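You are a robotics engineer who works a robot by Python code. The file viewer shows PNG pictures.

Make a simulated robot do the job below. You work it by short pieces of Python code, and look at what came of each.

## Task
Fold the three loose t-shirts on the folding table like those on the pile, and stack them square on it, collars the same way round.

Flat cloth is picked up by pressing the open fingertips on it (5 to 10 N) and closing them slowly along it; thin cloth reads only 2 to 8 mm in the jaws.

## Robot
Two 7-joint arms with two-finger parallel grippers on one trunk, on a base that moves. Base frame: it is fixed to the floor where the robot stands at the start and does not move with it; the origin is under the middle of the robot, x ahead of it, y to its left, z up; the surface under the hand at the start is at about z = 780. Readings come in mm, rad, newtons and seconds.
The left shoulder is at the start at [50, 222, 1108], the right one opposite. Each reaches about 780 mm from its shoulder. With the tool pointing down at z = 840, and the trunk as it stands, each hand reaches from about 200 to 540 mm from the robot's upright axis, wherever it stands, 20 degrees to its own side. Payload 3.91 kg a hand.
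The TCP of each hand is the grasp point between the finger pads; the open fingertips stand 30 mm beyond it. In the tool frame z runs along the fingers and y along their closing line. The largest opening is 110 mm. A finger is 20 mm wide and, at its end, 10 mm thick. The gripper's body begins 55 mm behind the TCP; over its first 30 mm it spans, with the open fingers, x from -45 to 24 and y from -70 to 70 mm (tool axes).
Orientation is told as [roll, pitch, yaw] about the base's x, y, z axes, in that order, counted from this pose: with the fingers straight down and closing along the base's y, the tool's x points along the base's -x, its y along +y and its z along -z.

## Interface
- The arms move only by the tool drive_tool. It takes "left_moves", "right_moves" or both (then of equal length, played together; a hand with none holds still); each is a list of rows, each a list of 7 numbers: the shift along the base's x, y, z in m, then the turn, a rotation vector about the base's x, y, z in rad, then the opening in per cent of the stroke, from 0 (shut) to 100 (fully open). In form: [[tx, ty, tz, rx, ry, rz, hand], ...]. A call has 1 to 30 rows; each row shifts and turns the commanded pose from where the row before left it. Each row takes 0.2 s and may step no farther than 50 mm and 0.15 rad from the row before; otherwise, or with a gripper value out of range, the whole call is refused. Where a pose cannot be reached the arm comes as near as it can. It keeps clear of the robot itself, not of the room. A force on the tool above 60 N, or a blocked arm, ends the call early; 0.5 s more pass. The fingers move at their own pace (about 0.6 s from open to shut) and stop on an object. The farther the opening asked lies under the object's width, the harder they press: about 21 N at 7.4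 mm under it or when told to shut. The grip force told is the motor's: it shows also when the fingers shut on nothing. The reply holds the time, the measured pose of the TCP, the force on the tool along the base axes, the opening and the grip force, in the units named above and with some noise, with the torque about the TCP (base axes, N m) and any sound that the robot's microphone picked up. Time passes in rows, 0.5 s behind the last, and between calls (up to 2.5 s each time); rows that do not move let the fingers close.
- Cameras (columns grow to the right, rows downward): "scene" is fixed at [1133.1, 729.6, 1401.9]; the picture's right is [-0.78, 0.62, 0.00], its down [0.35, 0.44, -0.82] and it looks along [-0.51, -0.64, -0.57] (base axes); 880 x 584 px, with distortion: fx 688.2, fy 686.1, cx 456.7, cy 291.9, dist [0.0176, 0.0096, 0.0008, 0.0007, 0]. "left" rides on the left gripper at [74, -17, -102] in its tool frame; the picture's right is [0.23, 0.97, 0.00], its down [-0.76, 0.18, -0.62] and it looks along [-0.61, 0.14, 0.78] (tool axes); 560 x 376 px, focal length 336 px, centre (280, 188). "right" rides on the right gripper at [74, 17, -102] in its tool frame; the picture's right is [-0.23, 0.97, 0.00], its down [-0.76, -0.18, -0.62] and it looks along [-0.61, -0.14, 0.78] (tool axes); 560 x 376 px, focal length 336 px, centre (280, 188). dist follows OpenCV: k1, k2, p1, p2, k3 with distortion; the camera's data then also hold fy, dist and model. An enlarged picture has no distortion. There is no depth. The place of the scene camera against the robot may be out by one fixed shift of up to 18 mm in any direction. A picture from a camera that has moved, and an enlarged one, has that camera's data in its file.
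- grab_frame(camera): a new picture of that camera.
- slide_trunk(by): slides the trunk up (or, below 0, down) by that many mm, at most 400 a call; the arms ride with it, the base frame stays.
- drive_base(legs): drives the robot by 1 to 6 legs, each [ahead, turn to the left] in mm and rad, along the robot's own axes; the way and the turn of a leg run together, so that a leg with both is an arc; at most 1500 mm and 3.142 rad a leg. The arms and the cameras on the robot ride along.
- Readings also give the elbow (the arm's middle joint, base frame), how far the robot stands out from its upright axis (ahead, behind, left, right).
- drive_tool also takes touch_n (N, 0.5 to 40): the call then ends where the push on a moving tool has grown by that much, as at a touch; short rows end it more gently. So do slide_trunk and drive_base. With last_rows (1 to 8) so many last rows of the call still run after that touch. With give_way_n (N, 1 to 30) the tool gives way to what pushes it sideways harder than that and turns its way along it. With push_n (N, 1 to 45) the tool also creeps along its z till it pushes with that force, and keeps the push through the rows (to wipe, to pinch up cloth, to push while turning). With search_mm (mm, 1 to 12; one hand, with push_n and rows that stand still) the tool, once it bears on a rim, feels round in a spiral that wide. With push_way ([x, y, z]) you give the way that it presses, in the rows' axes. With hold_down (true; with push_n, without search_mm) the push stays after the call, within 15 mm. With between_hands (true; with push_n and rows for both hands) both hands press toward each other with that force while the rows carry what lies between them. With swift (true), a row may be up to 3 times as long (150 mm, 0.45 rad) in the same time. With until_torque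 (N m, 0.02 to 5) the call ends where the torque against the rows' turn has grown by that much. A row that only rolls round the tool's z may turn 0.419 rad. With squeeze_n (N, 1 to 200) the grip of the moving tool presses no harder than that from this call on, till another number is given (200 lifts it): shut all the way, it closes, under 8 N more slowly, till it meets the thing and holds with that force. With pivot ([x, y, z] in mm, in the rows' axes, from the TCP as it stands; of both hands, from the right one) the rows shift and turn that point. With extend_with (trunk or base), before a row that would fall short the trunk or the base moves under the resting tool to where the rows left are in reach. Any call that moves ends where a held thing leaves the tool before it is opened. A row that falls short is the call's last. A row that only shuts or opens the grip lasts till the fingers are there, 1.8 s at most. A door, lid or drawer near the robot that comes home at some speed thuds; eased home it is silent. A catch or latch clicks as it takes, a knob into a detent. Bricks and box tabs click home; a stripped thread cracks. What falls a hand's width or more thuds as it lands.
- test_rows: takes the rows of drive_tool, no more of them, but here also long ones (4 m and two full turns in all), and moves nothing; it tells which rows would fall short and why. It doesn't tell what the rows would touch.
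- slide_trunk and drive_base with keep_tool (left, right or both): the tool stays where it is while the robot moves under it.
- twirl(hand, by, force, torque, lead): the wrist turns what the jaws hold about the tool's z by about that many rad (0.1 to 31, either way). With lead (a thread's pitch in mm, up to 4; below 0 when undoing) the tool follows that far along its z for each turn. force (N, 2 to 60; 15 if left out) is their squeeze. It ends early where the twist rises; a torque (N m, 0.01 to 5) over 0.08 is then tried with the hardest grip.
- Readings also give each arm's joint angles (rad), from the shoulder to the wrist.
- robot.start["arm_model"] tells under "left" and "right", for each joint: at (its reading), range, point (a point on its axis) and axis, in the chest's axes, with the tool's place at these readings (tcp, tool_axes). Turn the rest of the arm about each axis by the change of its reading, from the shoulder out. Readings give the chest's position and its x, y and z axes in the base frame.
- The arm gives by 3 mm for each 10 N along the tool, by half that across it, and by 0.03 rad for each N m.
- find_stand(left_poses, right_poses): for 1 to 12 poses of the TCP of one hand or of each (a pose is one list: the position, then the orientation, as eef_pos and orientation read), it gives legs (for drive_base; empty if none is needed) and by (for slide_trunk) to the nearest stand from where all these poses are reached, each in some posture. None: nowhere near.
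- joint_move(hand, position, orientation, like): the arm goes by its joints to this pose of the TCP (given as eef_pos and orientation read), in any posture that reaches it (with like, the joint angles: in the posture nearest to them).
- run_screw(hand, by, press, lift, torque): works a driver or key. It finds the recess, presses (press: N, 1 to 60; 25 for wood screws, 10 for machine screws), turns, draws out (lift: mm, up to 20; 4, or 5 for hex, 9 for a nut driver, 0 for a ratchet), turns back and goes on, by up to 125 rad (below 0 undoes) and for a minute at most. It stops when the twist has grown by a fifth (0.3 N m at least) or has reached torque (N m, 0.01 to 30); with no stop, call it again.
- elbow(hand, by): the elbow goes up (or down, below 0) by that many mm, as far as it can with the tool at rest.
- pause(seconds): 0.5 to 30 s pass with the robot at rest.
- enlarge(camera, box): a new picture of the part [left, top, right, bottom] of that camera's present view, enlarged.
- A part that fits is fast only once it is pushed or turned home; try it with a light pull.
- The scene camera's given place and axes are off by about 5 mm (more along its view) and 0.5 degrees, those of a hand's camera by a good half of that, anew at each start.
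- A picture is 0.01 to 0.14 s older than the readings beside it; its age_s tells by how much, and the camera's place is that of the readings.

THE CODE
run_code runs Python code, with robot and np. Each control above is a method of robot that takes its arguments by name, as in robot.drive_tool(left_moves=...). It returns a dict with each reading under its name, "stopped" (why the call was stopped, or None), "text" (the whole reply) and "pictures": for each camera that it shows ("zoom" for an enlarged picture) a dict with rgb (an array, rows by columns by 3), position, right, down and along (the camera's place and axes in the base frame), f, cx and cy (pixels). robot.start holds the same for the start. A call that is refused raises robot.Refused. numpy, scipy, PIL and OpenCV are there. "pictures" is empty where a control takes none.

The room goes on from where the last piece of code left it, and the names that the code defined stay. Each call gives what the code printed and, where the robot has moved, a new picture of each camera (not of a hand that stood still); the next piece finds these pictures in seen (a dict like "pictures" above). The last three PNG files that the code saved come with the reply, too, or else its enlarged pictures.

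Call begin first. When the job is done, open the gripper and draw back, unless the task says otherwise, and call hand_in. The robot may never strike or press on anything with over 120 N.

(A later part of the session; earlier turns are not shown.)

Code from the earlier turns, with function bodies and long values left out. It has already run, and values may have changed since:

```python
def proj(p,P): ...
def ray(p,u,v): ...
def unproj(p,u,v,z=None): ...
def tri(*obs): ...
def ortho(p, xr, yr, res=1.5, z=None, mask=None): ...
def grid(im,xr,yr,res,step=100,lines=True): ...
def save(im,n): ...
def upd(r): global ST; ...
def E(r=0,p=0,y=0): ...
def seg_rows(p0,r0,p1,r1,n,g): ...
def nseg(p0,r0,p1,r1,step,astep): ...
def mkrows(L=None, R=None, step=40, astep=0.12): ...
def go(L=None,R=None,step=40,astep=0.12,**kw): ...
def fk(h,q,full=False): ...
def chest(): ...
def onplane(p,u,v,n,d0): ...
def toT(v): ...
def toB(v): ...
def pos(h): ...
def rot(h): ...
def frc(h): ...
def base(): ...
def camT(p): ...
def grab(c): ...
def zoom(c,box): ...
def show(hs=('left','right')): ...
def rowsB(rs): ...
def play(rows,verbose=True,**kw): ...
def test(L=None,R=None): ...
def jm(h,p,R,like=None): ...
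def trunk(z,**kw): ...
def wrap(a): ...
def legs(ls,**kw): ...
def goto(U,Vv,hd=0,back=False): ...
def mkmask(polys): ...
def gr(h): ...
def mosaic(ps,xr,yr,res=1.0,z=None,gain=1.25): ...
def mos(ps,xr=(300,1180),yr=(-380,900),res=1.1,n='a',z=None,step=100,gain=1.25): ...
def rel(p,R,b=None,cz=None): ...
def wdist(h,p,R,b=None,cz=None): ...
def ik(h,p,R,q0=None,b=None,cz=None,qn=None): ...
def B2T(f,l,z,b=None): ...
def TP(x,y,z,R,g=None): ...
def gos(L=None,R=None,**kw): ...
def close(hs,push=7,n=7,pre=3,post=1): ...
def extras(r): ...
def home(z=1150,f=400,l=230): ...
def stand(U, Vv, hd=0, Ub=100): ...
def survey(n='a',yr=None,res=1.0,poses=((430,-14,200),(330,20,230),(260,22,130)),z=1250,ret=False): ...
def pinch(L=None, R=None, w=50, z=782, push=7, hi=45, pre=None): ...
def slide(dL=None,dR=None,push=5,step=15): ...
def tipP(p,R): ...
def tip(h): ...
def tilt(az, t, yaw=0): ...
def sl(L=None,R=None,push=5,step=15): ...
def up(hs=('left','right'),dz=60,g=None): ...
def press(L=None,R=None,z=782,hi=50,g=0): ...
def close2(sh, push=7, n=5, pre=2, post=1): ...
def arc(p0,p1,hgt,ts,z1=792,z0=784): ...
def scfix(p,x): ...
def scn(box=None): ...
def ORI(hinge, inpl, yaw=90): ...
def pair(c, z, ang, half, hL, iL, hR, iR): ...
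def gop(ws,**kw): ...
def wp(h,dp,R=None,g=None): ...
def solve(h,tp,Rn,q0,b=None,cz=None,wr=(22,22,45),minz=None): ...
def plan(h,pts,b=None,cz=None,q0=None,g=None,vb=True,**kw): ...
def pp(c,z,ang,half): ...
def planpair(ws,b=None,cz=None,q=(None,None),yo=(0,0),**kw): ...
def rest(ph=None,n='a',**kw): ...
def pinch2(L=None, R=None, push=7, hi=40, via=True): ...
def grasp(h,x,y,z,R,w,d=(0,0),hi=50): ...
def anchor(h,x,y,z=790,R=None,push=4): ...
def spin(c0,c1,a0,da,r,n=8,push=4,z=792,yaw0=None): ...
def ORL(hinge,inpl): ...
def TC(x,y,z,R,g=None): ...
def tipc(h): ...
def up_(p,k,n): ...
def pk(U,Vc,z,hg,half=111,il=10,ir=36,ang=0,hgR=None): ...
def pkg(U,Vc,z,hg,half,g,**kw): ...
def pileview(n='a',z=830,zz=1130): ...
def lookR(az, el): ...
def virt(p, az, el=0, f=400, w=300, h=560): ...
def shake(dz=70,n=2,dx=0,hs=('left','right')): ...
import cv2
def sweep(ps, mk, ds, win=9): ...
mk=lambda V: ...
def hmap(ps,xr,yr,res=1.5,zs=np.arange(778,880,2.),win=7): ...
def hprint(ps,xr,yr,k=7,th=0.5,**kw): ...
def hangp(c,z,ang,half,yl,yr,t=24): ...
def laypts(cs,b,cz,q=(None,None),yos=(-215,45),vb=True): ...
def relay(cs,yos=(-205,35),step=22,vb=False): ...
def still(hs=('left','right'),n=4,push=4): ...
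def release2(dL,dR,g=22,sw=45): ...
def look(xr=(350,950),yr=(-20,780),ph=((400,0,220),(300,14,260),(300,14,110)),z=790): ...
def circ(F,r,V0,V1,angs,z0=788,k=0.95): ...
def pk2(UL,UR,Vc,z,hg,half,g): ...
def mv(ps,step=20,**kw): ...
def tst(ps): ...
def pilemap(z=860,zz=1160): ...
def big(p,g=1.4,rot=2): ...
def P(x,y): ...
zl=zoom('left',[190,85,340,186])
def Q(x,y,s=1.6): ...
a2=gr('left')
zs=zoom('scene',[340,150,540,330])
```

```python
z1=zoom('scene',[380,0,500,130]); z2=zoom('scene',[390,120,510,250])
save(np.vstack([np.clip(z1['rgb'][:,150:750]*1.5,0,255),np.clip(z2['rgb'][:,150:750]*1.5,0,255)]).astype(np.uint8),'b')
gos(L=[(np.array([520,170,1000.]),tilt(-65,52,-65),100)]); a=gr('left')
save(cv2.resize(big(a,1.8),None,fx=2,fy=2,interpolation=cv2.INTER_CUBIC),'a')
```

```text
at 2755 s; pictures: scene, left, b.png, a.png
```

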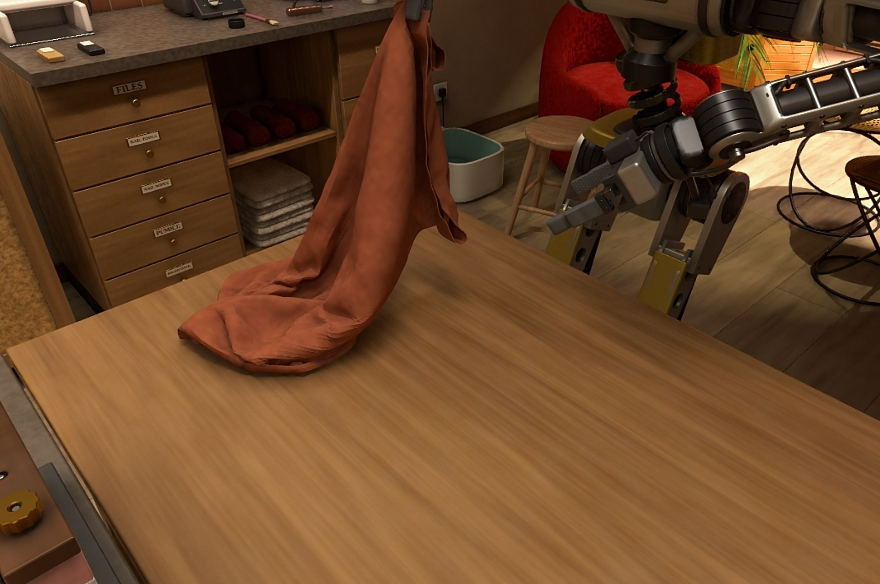

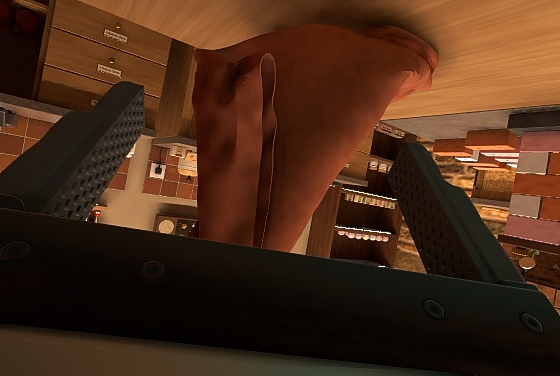

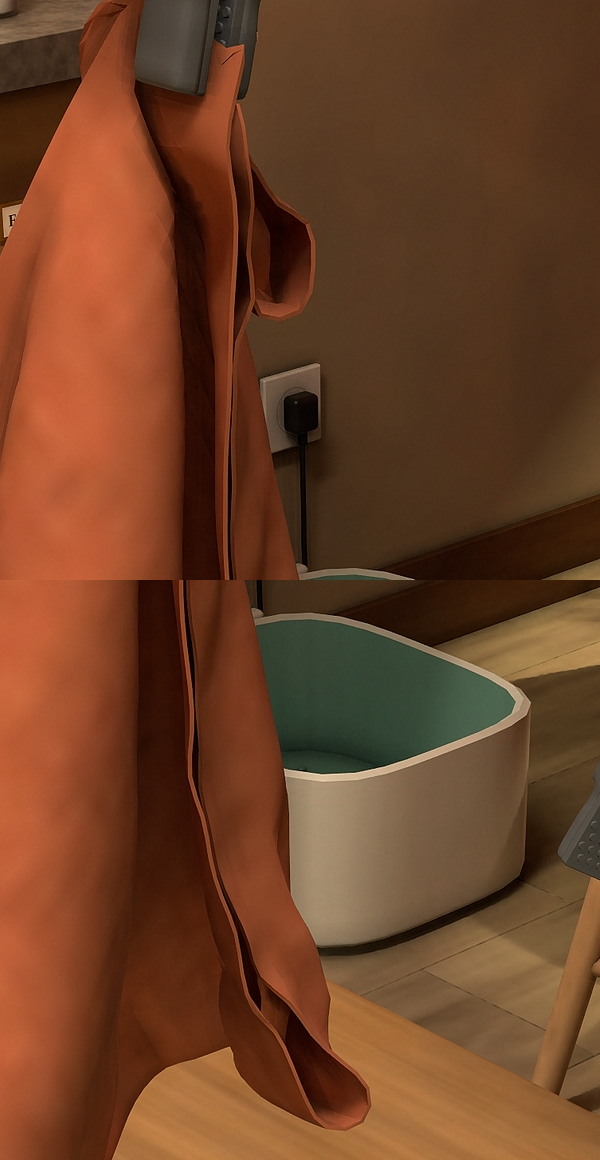

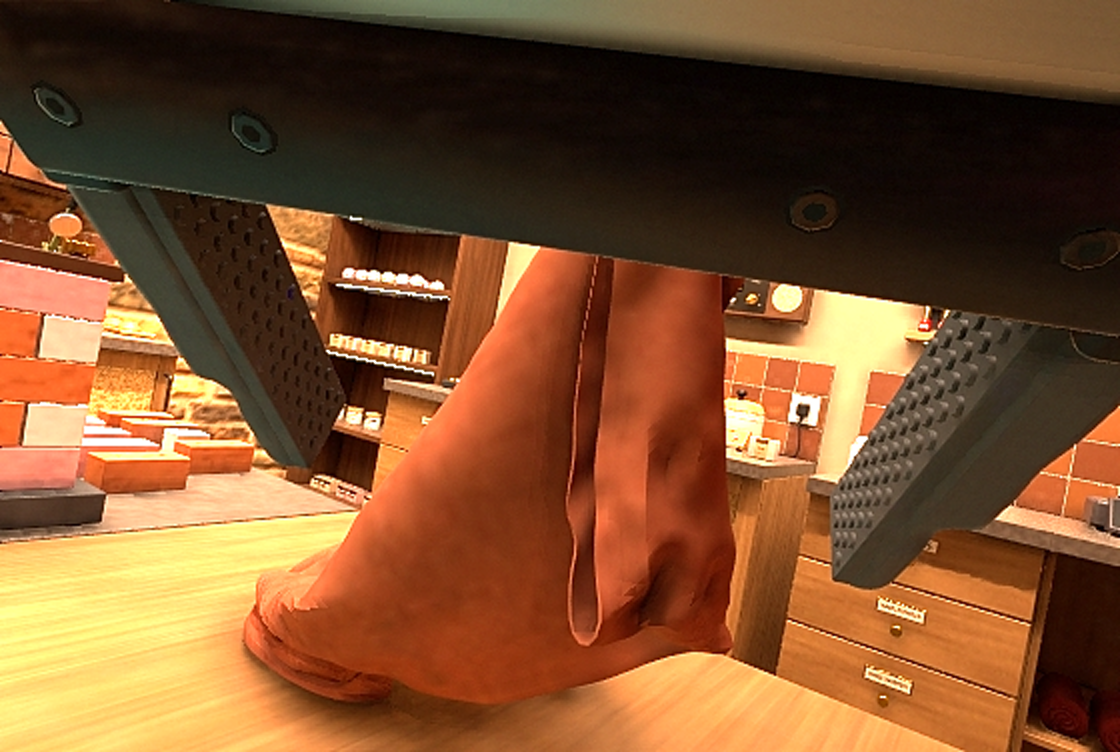

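```python
gos(L=[(np.array([420,260,1020.]),tilt(-30,15,-30),100)])
trunk(1240)
gos(R=[TC(620,-40,1400,tilt(0,40,90)),TC(600,-50,1580,tilt(0,70,90)),TC(580,-60,1700,tilt(0,88,90))],step=35)
shake(50,2,hs=('right',)); robot.pause(seconds=2)
show(); scn([280,0,680,400])
```

```text
> right hand out of reach, approached as far as the arm can: row 1 (row 1: the arm is stretched; short by 15.0 mm and 0.0 rad)
left pos [ 422.2  261.1 1078. ] ori [  0.2 -15.4 -30.1] F [-0.3  0.6  0.3] w 109.9 gf 0.1 elb [ 179.  493. 1265.] q [ 2.14  1.41 -2.08  2.32  1.58 -1.3   0.36]
right pos [ 548.6  -60.9 1738.9] ori [-88.3   0.2  90. ] F [-0.6 -0.5 -0.9] w 4.0 gf 20.6 elb [ 247. -158. 1497.] q [ 2.71 -0.22 -1.61  0.18  1.42 -1.2  -1.13]
t 2764.0 base [ 70.9 -23.1   0.8] chestz 1237.9 stopped None 07:44
at 2766 s; pictures: scene, right, left, 2775_zoom.png
```

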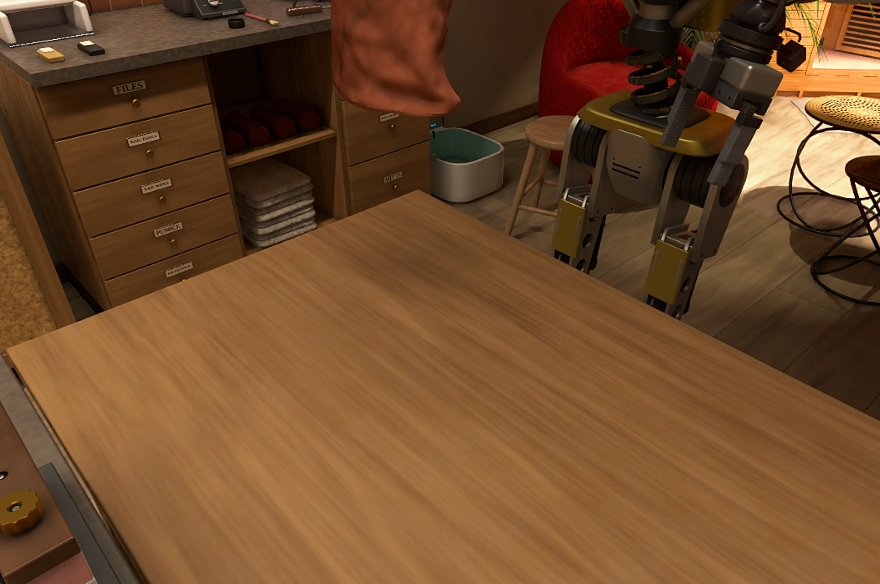

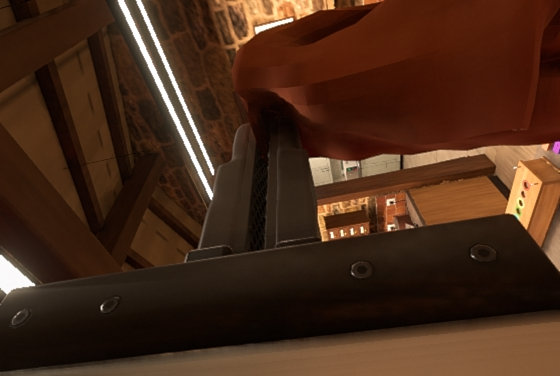

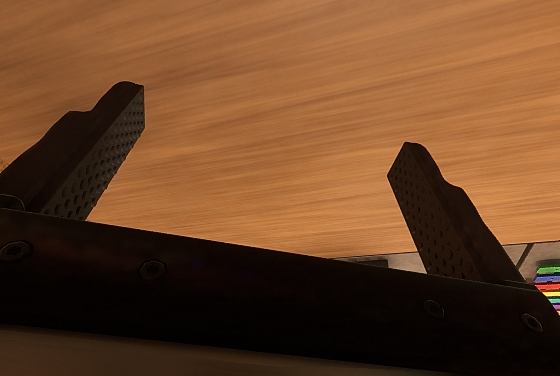

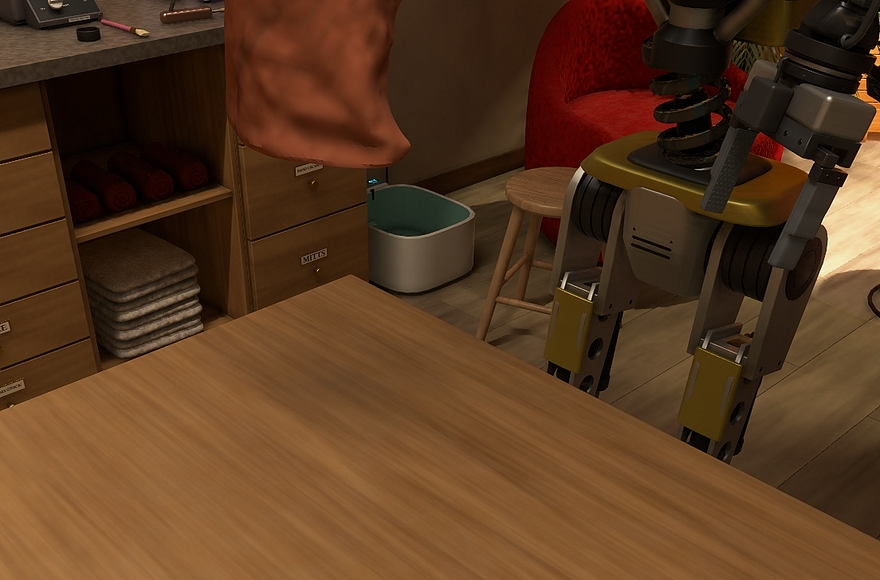

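```python
gos(R=[TC(580,-60,1660,tilt(0,85,90))],L=[(np.array([440,300,1080.]),tilt(-60,55,-60),100)],step=30); robot.pause(seconds=1.5)
a=gr('left'); save(cv2.resize(big(a,1.5),None,fx=2,fy=2,interpolation=cv2.INTER_CUBIC),'a')
zs=zoom('scene',[280,0,520,200]); save(np.clip(zs['rgb']*1.4,0,255).astype(np.uint8),'b'); show()
```

```text
left pos [ 438.8  297.7 1077.4] ori [  0.  -54.9 -60.2] F [-0.1 -0.3  0.2] w 109.9 gf 0.1 elb [  79.  493. 1199.] q [ 2.13  1.8  -2.23  2.05  2.22 -0.92 -1.07]
right pos [ 551.2  -60.3 1662.4] ori [-85.   -0.2  90.1] F [-0.8  0.7 -1.9] w 4.0 gf 20.5 elb [ 259. -267. 1504.] q [ 2.69  0.15 -1.66  1.01  1.33 -1.27 -0.65]
t 2769.3 base [ 70.9 -23.1   0.8] chestz 1238.2 stopped None 07:45
at 2771 s; pictures: scene, right, left, a.png, b.png
```

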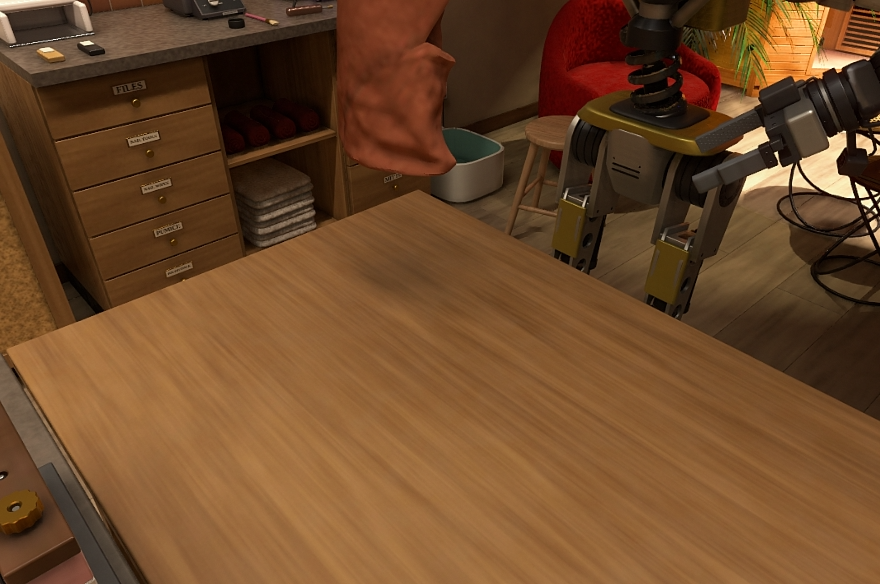

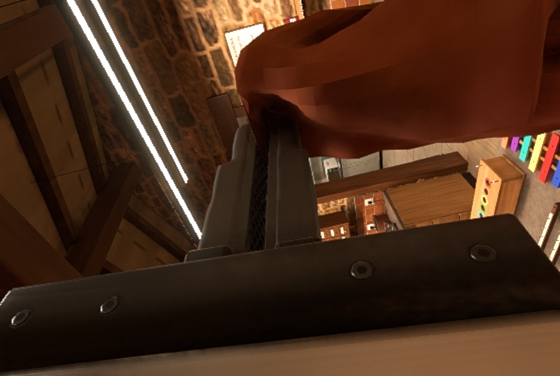

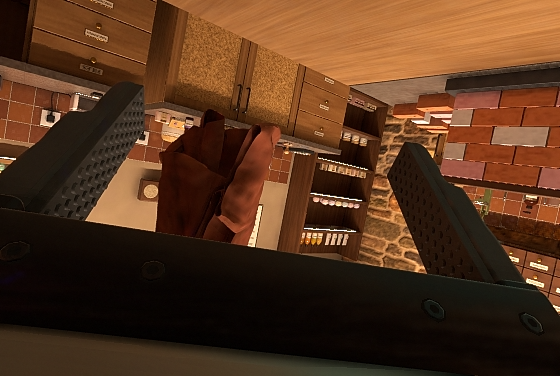

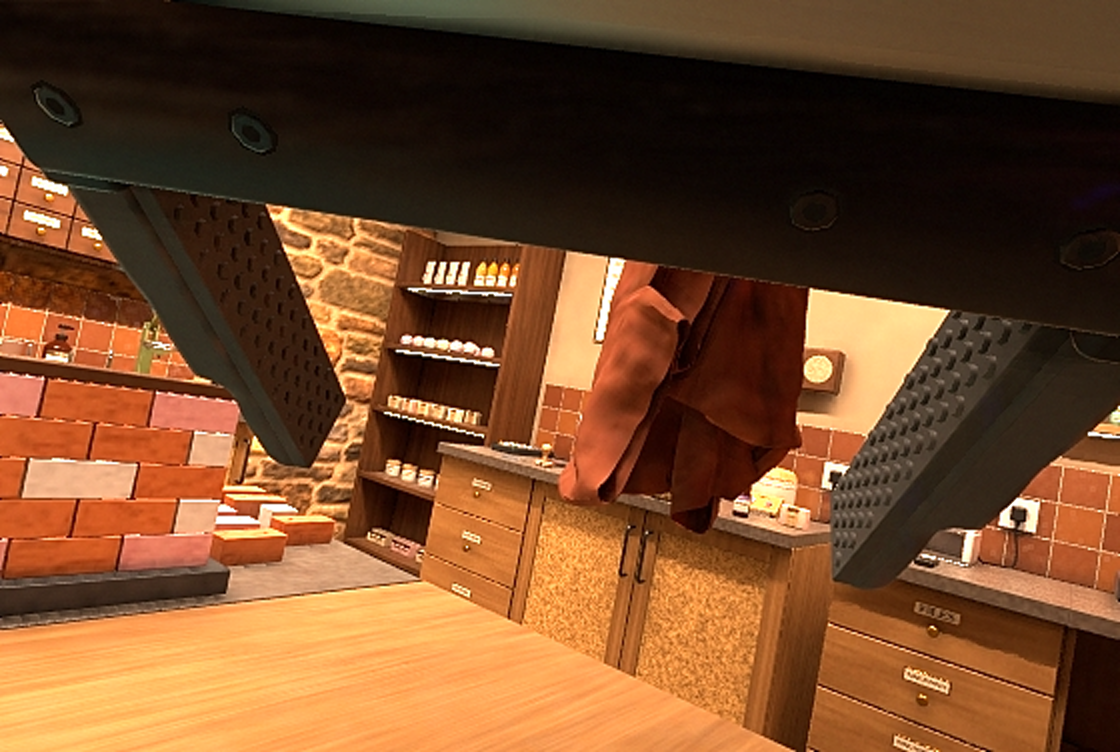

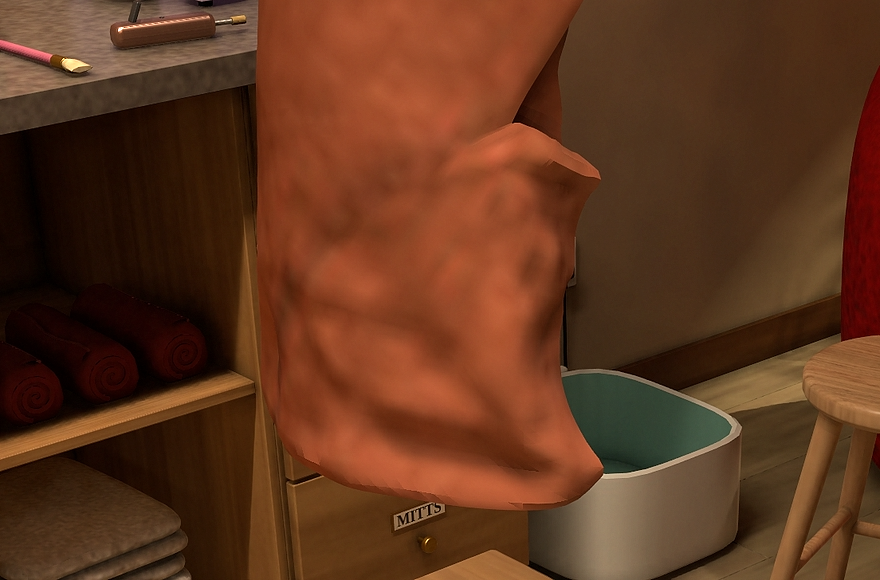

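```python
a=gr('left'); zl=zoom('left',[200,100,340,240]); zs=zoom('scene',[320,20,480,190])
save(cv2.resize(big(zl,1.5),None,fx=1.6,fy=1.6,interpolation=cv2.INTER_CUBIC),'a'); save(np.clip(zs['rgb']*1.4,0,255).astype(np.uint8),'b')
print(tri((a,253.5,126.5),(zs,*[0,0])) if False else '')
```

```text
at 2771 s; pictures: a.png, b.png
```

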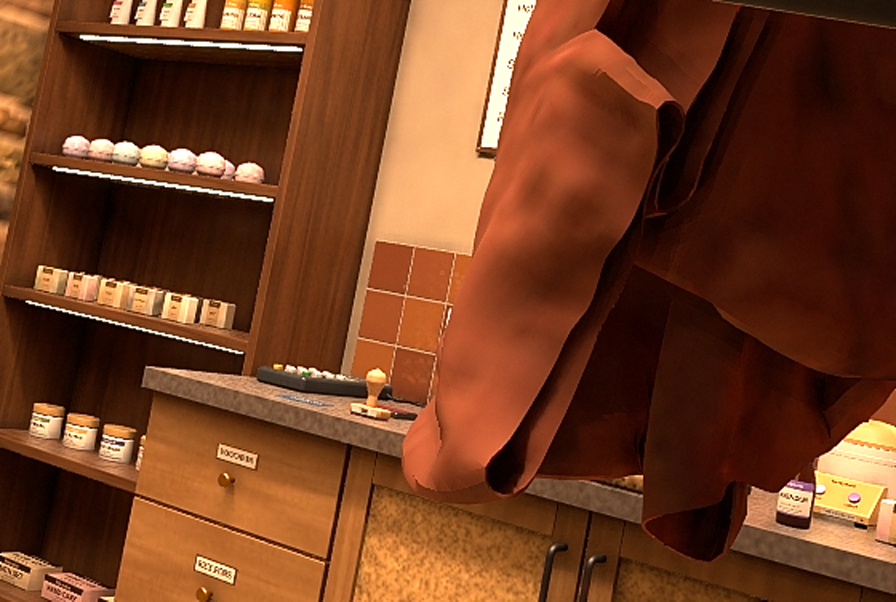

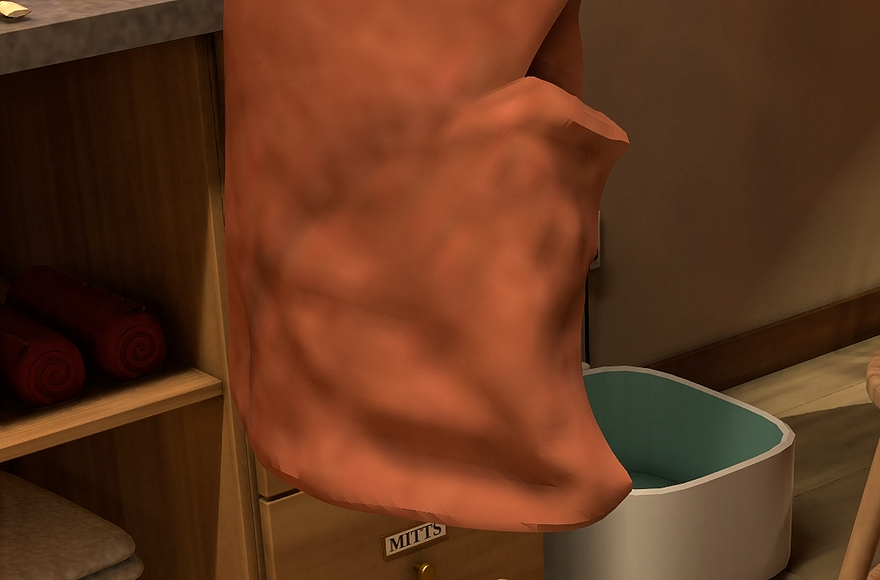

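```python
print(zl['rgb'].shape)
print('cuff low',tri((zl,*Q(500,492)),(zs,630,492)))
print('cuff up',tri((zl,*Q(672,102)),(zs,628,141)))
print('armpit hump',tri((zl,*Q(595,30)),(zs,530,77)))
print('bottom',tri((zl,*Q(430,497)),(zs,560,530)))
print('shoulder',tri((zl,*Q(415,440)),(zs,262,462)))
```

```text
(376, 560, 3)
cuff low (array([ 605.2,   16.5, 1022.5]), [0.5, 0.5])
cuff up (array([ 583.7,   -6.7, 1150.9]), [2.7, 2.7])
armpit hump (array([ 622.5,  -16.9, 1177.3]), [1.1, 1.1])
bottom (array([ 635.8,    9.6, 1013.7]), [0.5, 0.5])
shoulder (array([ 709.2,  -82.1, 1026.4]), [6.8, 6.8])
at 2771 s; pictures: none, as the robot has not moved
```

```python
RG=tilt(-22,65,-22); dv=RG.apply([0,0,1]); print(dv)
gos(L=[TC(470,120,1080,tilt(-40,60,-40),60),TC(560,33,1066,RG,55)],step=30)
a=gr('left'); save(cv2.resize(big(a,1.5),None,fx=2,fy=2,interpolation=cv2.INTER_CUBIC),'a'); scn([320,20,620,240]); show()
```

```text
[-0.84  0.34  0.42]
NOT MOVED left hand would fall short: row 1 (row 1: joint 4 at its end (1 is at the shoulder); short by 11.0 mm and 0.017 rad; another posture of the arm reaches the last pose; with extend_with the robot looks for a place from which the rows are in reach)
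Traceback (most recent call last):
  File "code297", line 2, in <module>
    gos(L=[TC(470,120,1080,tilt(-40,60,-40),60),TC(560,33,1066,RG,55)],step=30)
    ~~~^^^^^^^^^^^^^^^^^^^^^^^^^^^^^^^^^^^^^^^^^^^^^^^^^^^^^^^^^^^^^^^^^^^^^^^^
  File "code26", line 8, in gos
    print('NOT MOVED',r['text']); raise RuntimeError('reach')
                                  ^^^^^^^^^^^^^^^^^^^^^^^^^^^
RuntimeError: reach
at 2771 s; pictures: scene
```

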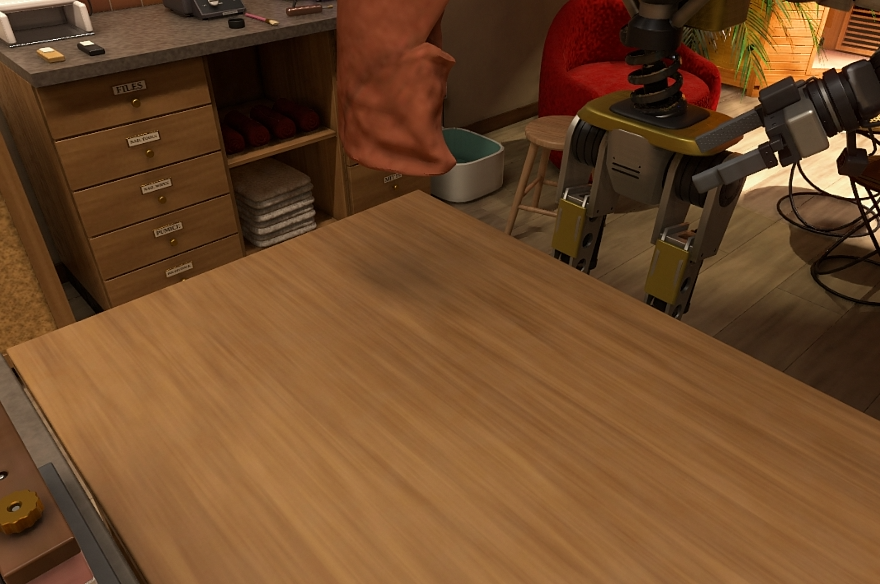

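```python
gos(L=[TC(530,170,1060,tilt(-45,60,-45),60),TC(562,33,1066,RG,55)],step=30)
a=gr('left'); save(cv2.resize(big(a,1.5),None,fx=2,fy=2,interpolation=cv2.INTER_CUBIC),'a'); zs=zoom('scene',[320,20,620,240]); save(zs['rgb'],'b'); show()
```

```text
left pos [ 537.8   45.8 1079.6] ori [ -0.4 -65.1 -21.8] F [ 0.8 -0.1 -0.3] w 60.7 gf 0.0 elb [ 337.  393. 1173.] q [ 1.28  0.76 -1.58  2.27  0.18 -1.14  1.39]
right pos [ 551.7  -59.7 1663.1] ori [-85.   -0.2  90.2] F [-0.6  0.5 -1.3] w 4.0 gf 21.1 elb [ 256. -265. 1508.] q [ 2.7   0.15 -1.68  1.01  1.34 -1.26 -0.65]
t 2773.5 base [ 70.9 -23.1   0.8] chestz 1237.9 stopped None 07:47
at 2774 s; pictures: scene, left, a.png, b.png
```

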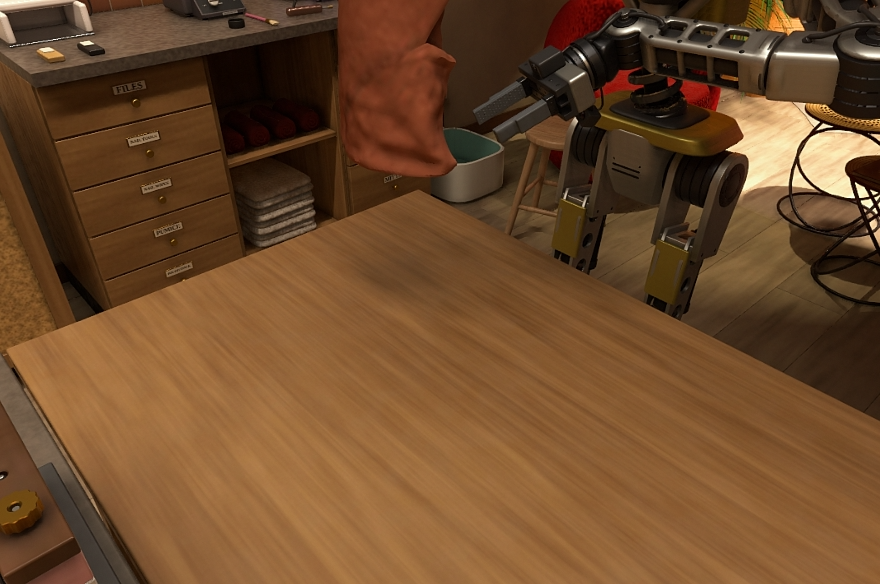

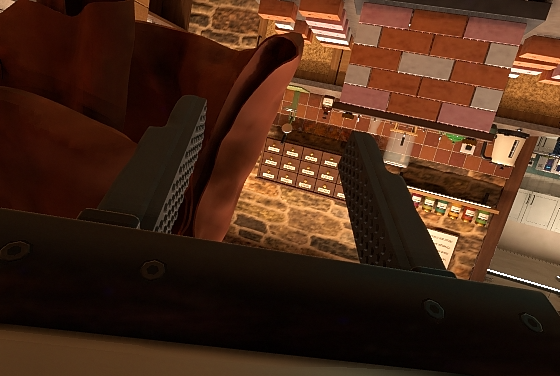

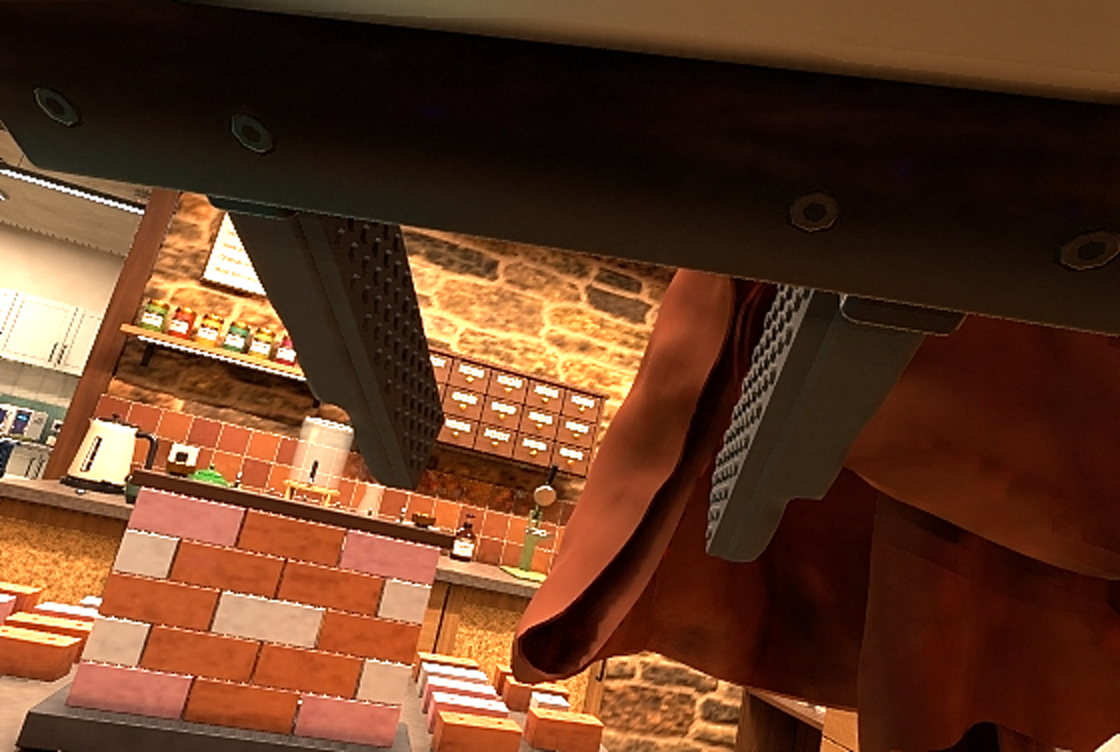

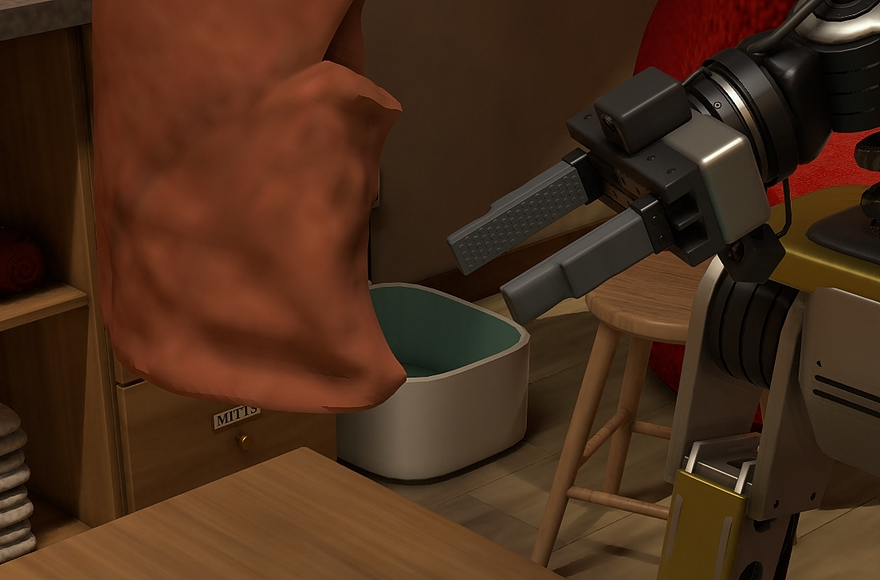

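```python
gos(L=[TC(575,25,1052,RG,55),TC(636,0,1031,RG,55)],step=15)
play({'left':[[0,0,0,0,0,0,g] for g in (35,15,0,0,0)]})
a=gr('left'); zs=zoom('scene',[320,20,620,240]); save(zs['rgb'],'b'); show()
```

```text
left pos [ 611.1    8.4 1041.6] ori [ -0.4 -65.  -21.3] F [ 0.   0.1 -0.2] w 3.3 gf 17.5 elb [ 368.  350. 1156.] q [ 1.25  0.56 -1.59  1.9   0.15 -0.98  1.38]
right pos [ 550.9  -59.6 1662.7] ori [-85.   -0.2  90.1] F [-0.2  0.6 -1.3] w 4.0 gf 21.4 elb [ 256. -264. 1503.] q [ 2.7   0.15 -1.68  1.    1.35 -1.26 -0.66]
t 2783.0 base [ 70.9 -23.1   0.8] chestz 1236.9 stopped None 07:48
at 2783 s; pictures: scene, left, b.png
```

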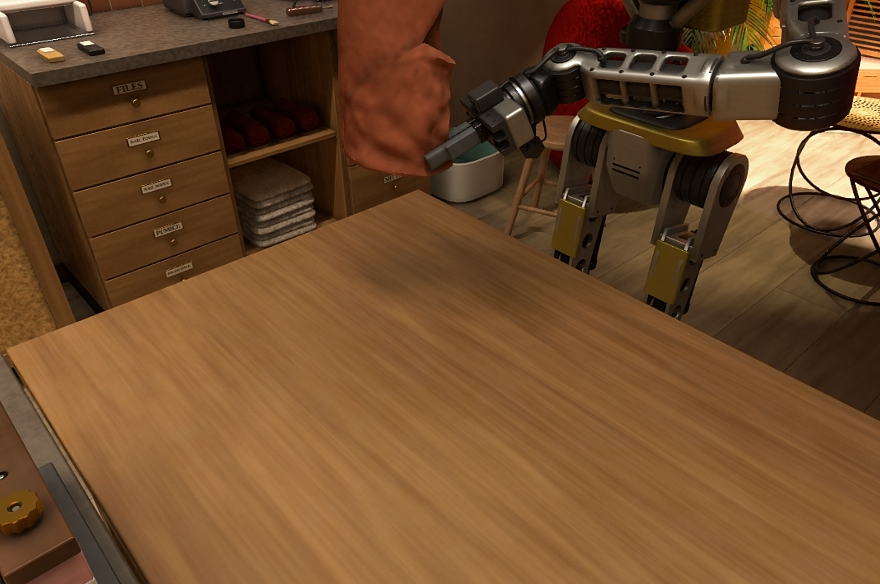

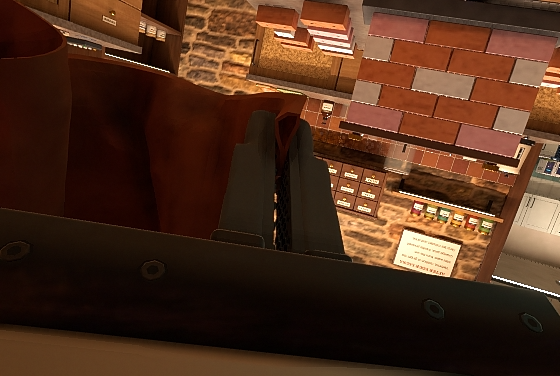

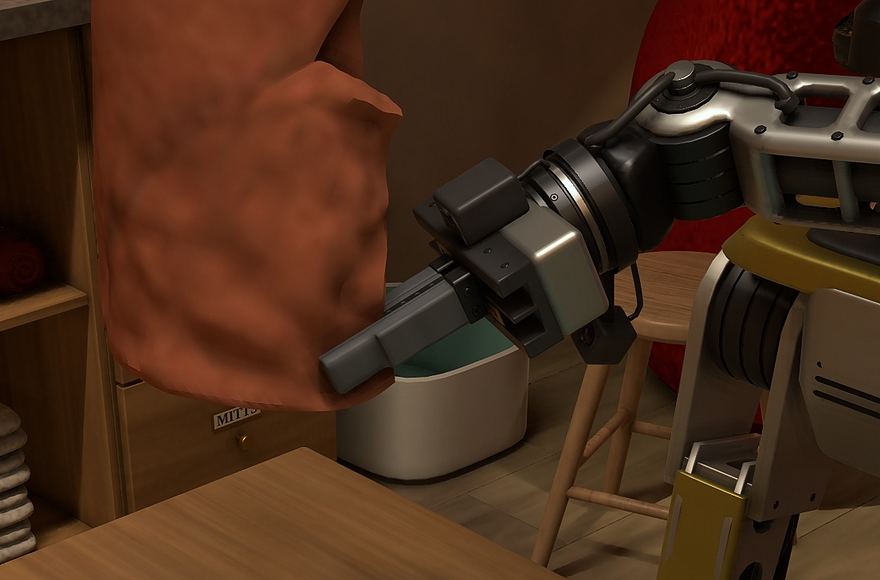

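```python
gos(L=[TC(630,200,1150,tilt(-10,60,-10)),TC(620,230,1400,tilt(-10,70,-10)),TC(600,130,1660,tilt(-10,85,-10))],R=[TC(620,-220,1480,tilt(0,65,90)),TC(630,-220,1250,tilt(0,40,90)),TC(620,-110,1130,tilt(0,20,90))],step=35)
gos(R=[wp('right',[0,0,0],None,50),wp('right',[-20,-60,40],None,70),(np.array([430,-330,1150.]),tilt(0,10,45),100)],step=30)
gos(L=[TC(590,70,1710,tilt(-10,88,-10))]); shake(-45,2,hs=('left',)); robot.pause(seconds=2)
show(); scn([350,0,750,350])
```

```text
left pos [ 561.4   75.  1714.2] ori [  1.6 -87.9 -11.7] F [-0.7 -0.3 -2.7] w 3.4 gf 16.9 elb [ 293.  245. 1478.] q [ 2.5   0.2  -1.16  0.83  1.13 -1.26  0.52]
right pos [ 431.4 -329.9 1148. ] ori [-7.2 -6.9 45.7] F [-0.7  0.3 -0.2] w 109.9 gf 0.1 elb [ 194. -530. 1286.] q [ 2.31  1.36 -2.    2.2   1.74 -1.61  0.04]
t 2795.2 base [ 70.9 -23.1   0.8] chestz 1237.8 stopped None 07:50
at 2797 s; pictures: scene, right, left, 2807_zoom.png
```

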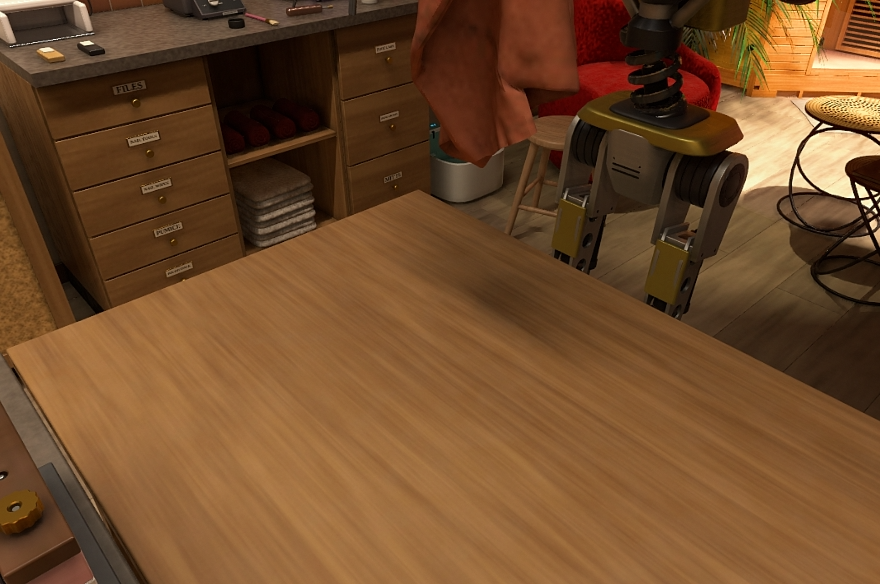

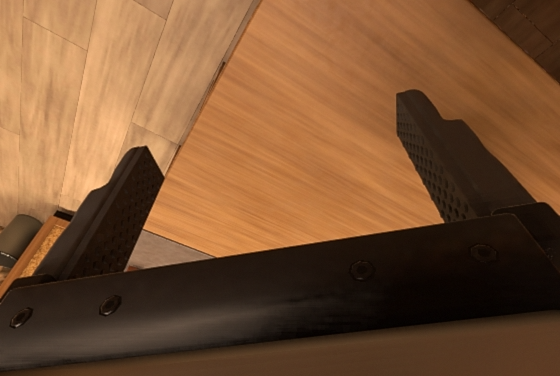

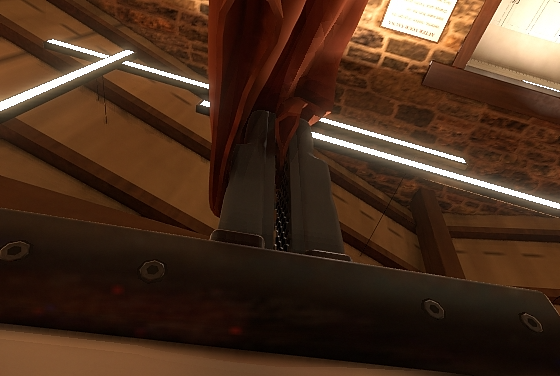

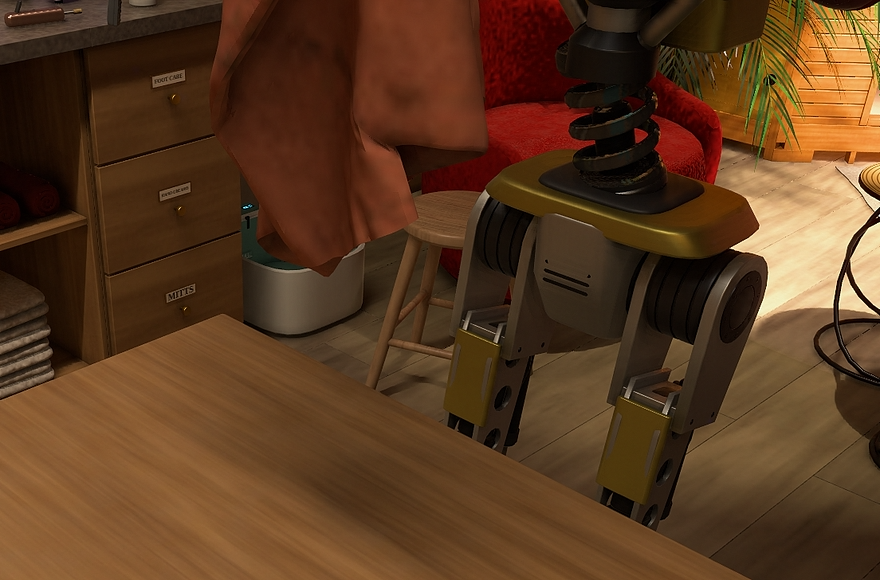

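```python
gos(R=[(np.array([450,-260,1090.]),tilt(65,58,65),100)],step=35)
a=gr('right'); save(cv2.resize(big(a,1.8),None,fx=2,fy=2,interpolation=cv2.INTER_CUBIC),'a')
zs=zoom('scene',[390,0,630,190]); save(np.clip(zs['rgb']*1.5,0,255).astype(np.uint8),'b')
```

```text
at 2803 s; pictures: scene, right, a.png, b.png
```

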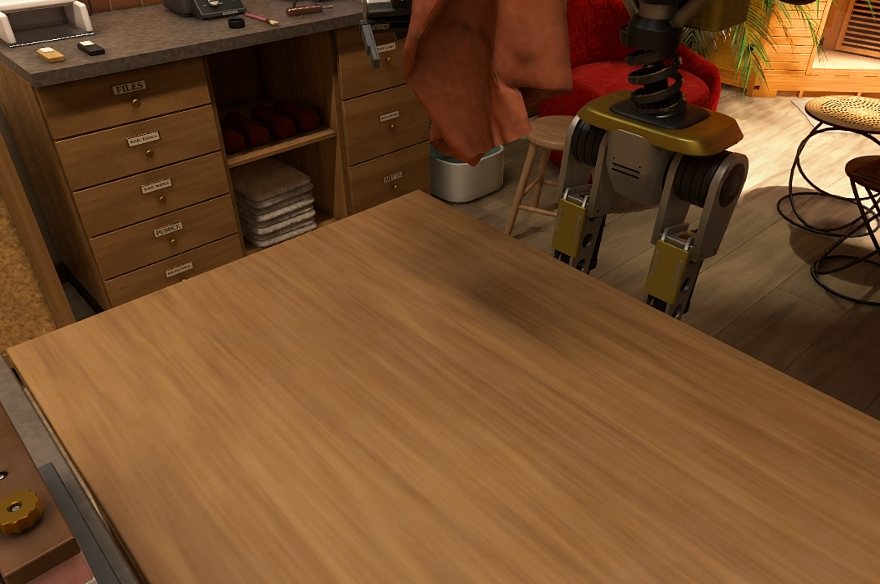

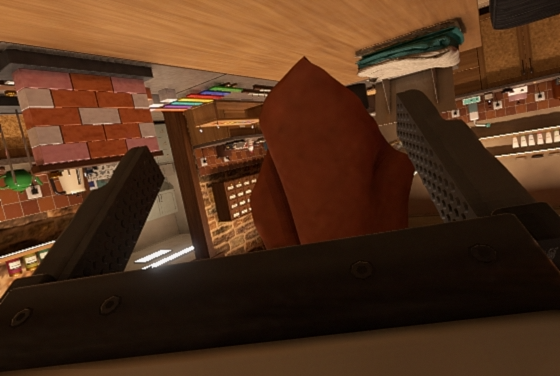

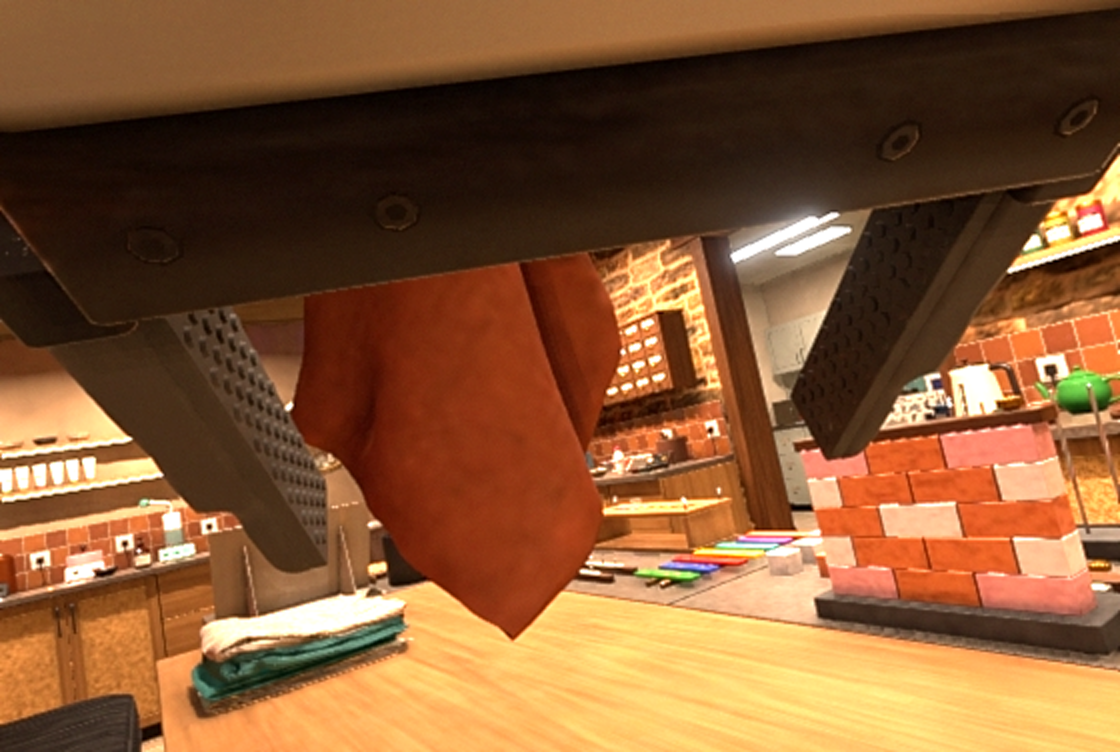

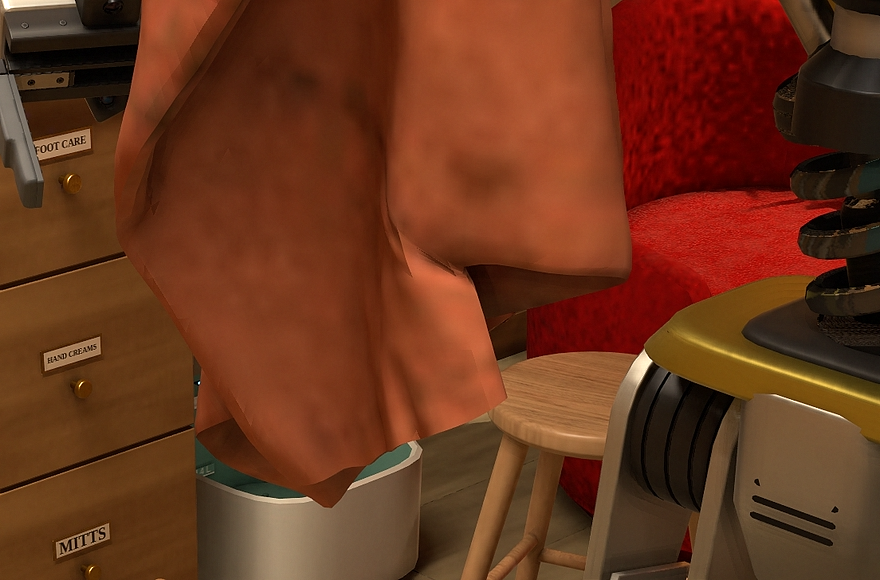

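```python
for q in [(197,437),(330,506),(507,400)]:
    print(q,tri((a,304,56),(zs,*q)))
print('side',tri((a,259,120),(zs,120,245)))
gos(R=[(np.array([400,-120,1000.]),tilt(35,62,35),100)],step=35)
a=gr('right'); save(cv2.resize(big(a,1.8),None,fx=2,fy=2,interpolation=cv2.INTER_CUBIC),'a')
zs=zoom('scene',[390,0,630,190]); save(np.clip(zs['rgb']*1.5,0,255).astype(np.uint8),'b')
```

```text
(197, 437) (array([ 521.8, -104.6, 1000.7]), [19.5, 19.5])
(330, 506) (array([540.1, -18. , 987.4]), [2.1, 2.1])
(507, 400) (array([ 510.6,   11.4, 1011.8]), [49.8, 49.8])
side (array([ 499.4, -204.5, 1062.2]), [7.6, 7.6])
NOT MOVED right hand would fall short: row 1 (row 1: joint 4 at its end (1 is at the shoulder); short by 76.0 mm and 0.244 rad; the last pose is in reach with the trunk moved by -350.0 mm; with extend_with the robot looks for a place from which the rows are in reach)
Traceback (most recent call last):
  File "code302", line 4, in <module>
    gos(R=[(np.array([400,-120,1000.]),tilt(35,62,35),100)],step=35)
    ~~~^^^^^^^^^^^^^^^^^^^^^^^^^^^^^^^^^^^^^^^^^^^^^^^^^^^^^^^^^^^^^
  File "code26", line 8, in gos
    print('NOT MOVED',r['text']); raise RuntimeError('reach')
                                  ^^^^^^^^^^^^^^^^^^^^^^^^^^^
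RuntimeError: reach
at 2803 s; pictures: scene
```

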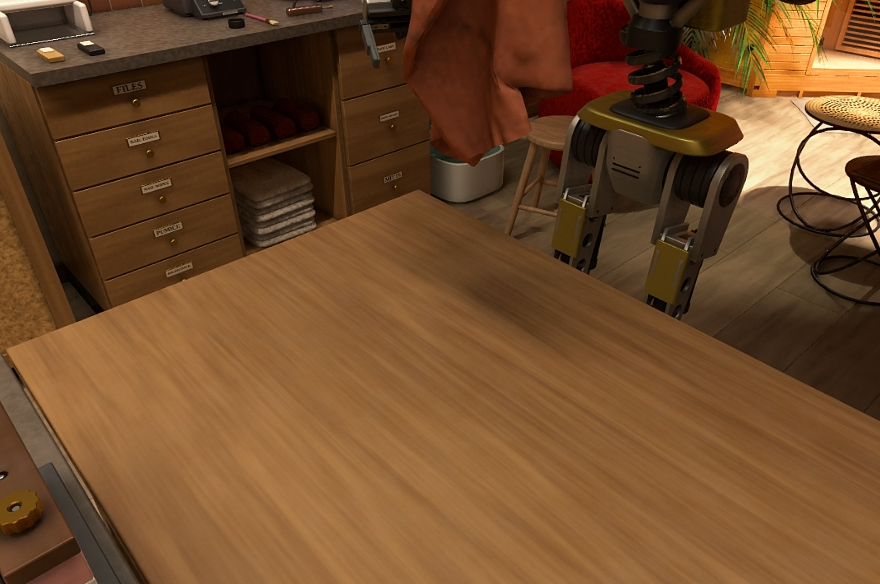

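```python
RG=tilt(75,68,75)
gos(R=[TC(512,-125,1045,RG,70)],step=30); robot.pause(seconds=2)
a=gr('right'); save(cv2.resize(big(a,1.8),None,fx=2,fy=2,interpolation=cv2.INTER_CUBIC),'a')
zs=zoom('scene',[390,40,570,190]); save(np.clip(zs['rgb']*1.5,0,255).astype(np.uint8),'b'); show()
```

```text
left pos [ 559.8   74.2 1711.3] ori [  0.9 -87.9 -11.1] F [ 0.   0.  -2.1] w 3.4 gf 17.2 elb [ 287.  242. 1481.] q [ 2.52  0.2  -1.2   0.82  1.16 -1.24  0.52]
right pos [ 504.2 -151.4 1056.3] ori [  0.3 -68.2  74.3] F [-1.   0.4 -0.4] w 77.3 gf 0.2 elb [ 255. -511. 1210.] q [ 1.38  1.19 -1.73  1.97  2.64 -0.46 -1.43]
t 2804.4 base [ 70.9 -23.2   0.8] chestz 1236.1 stopped None 07:52
at 2806 s; pictures: scene, right, a.png, b.png
```

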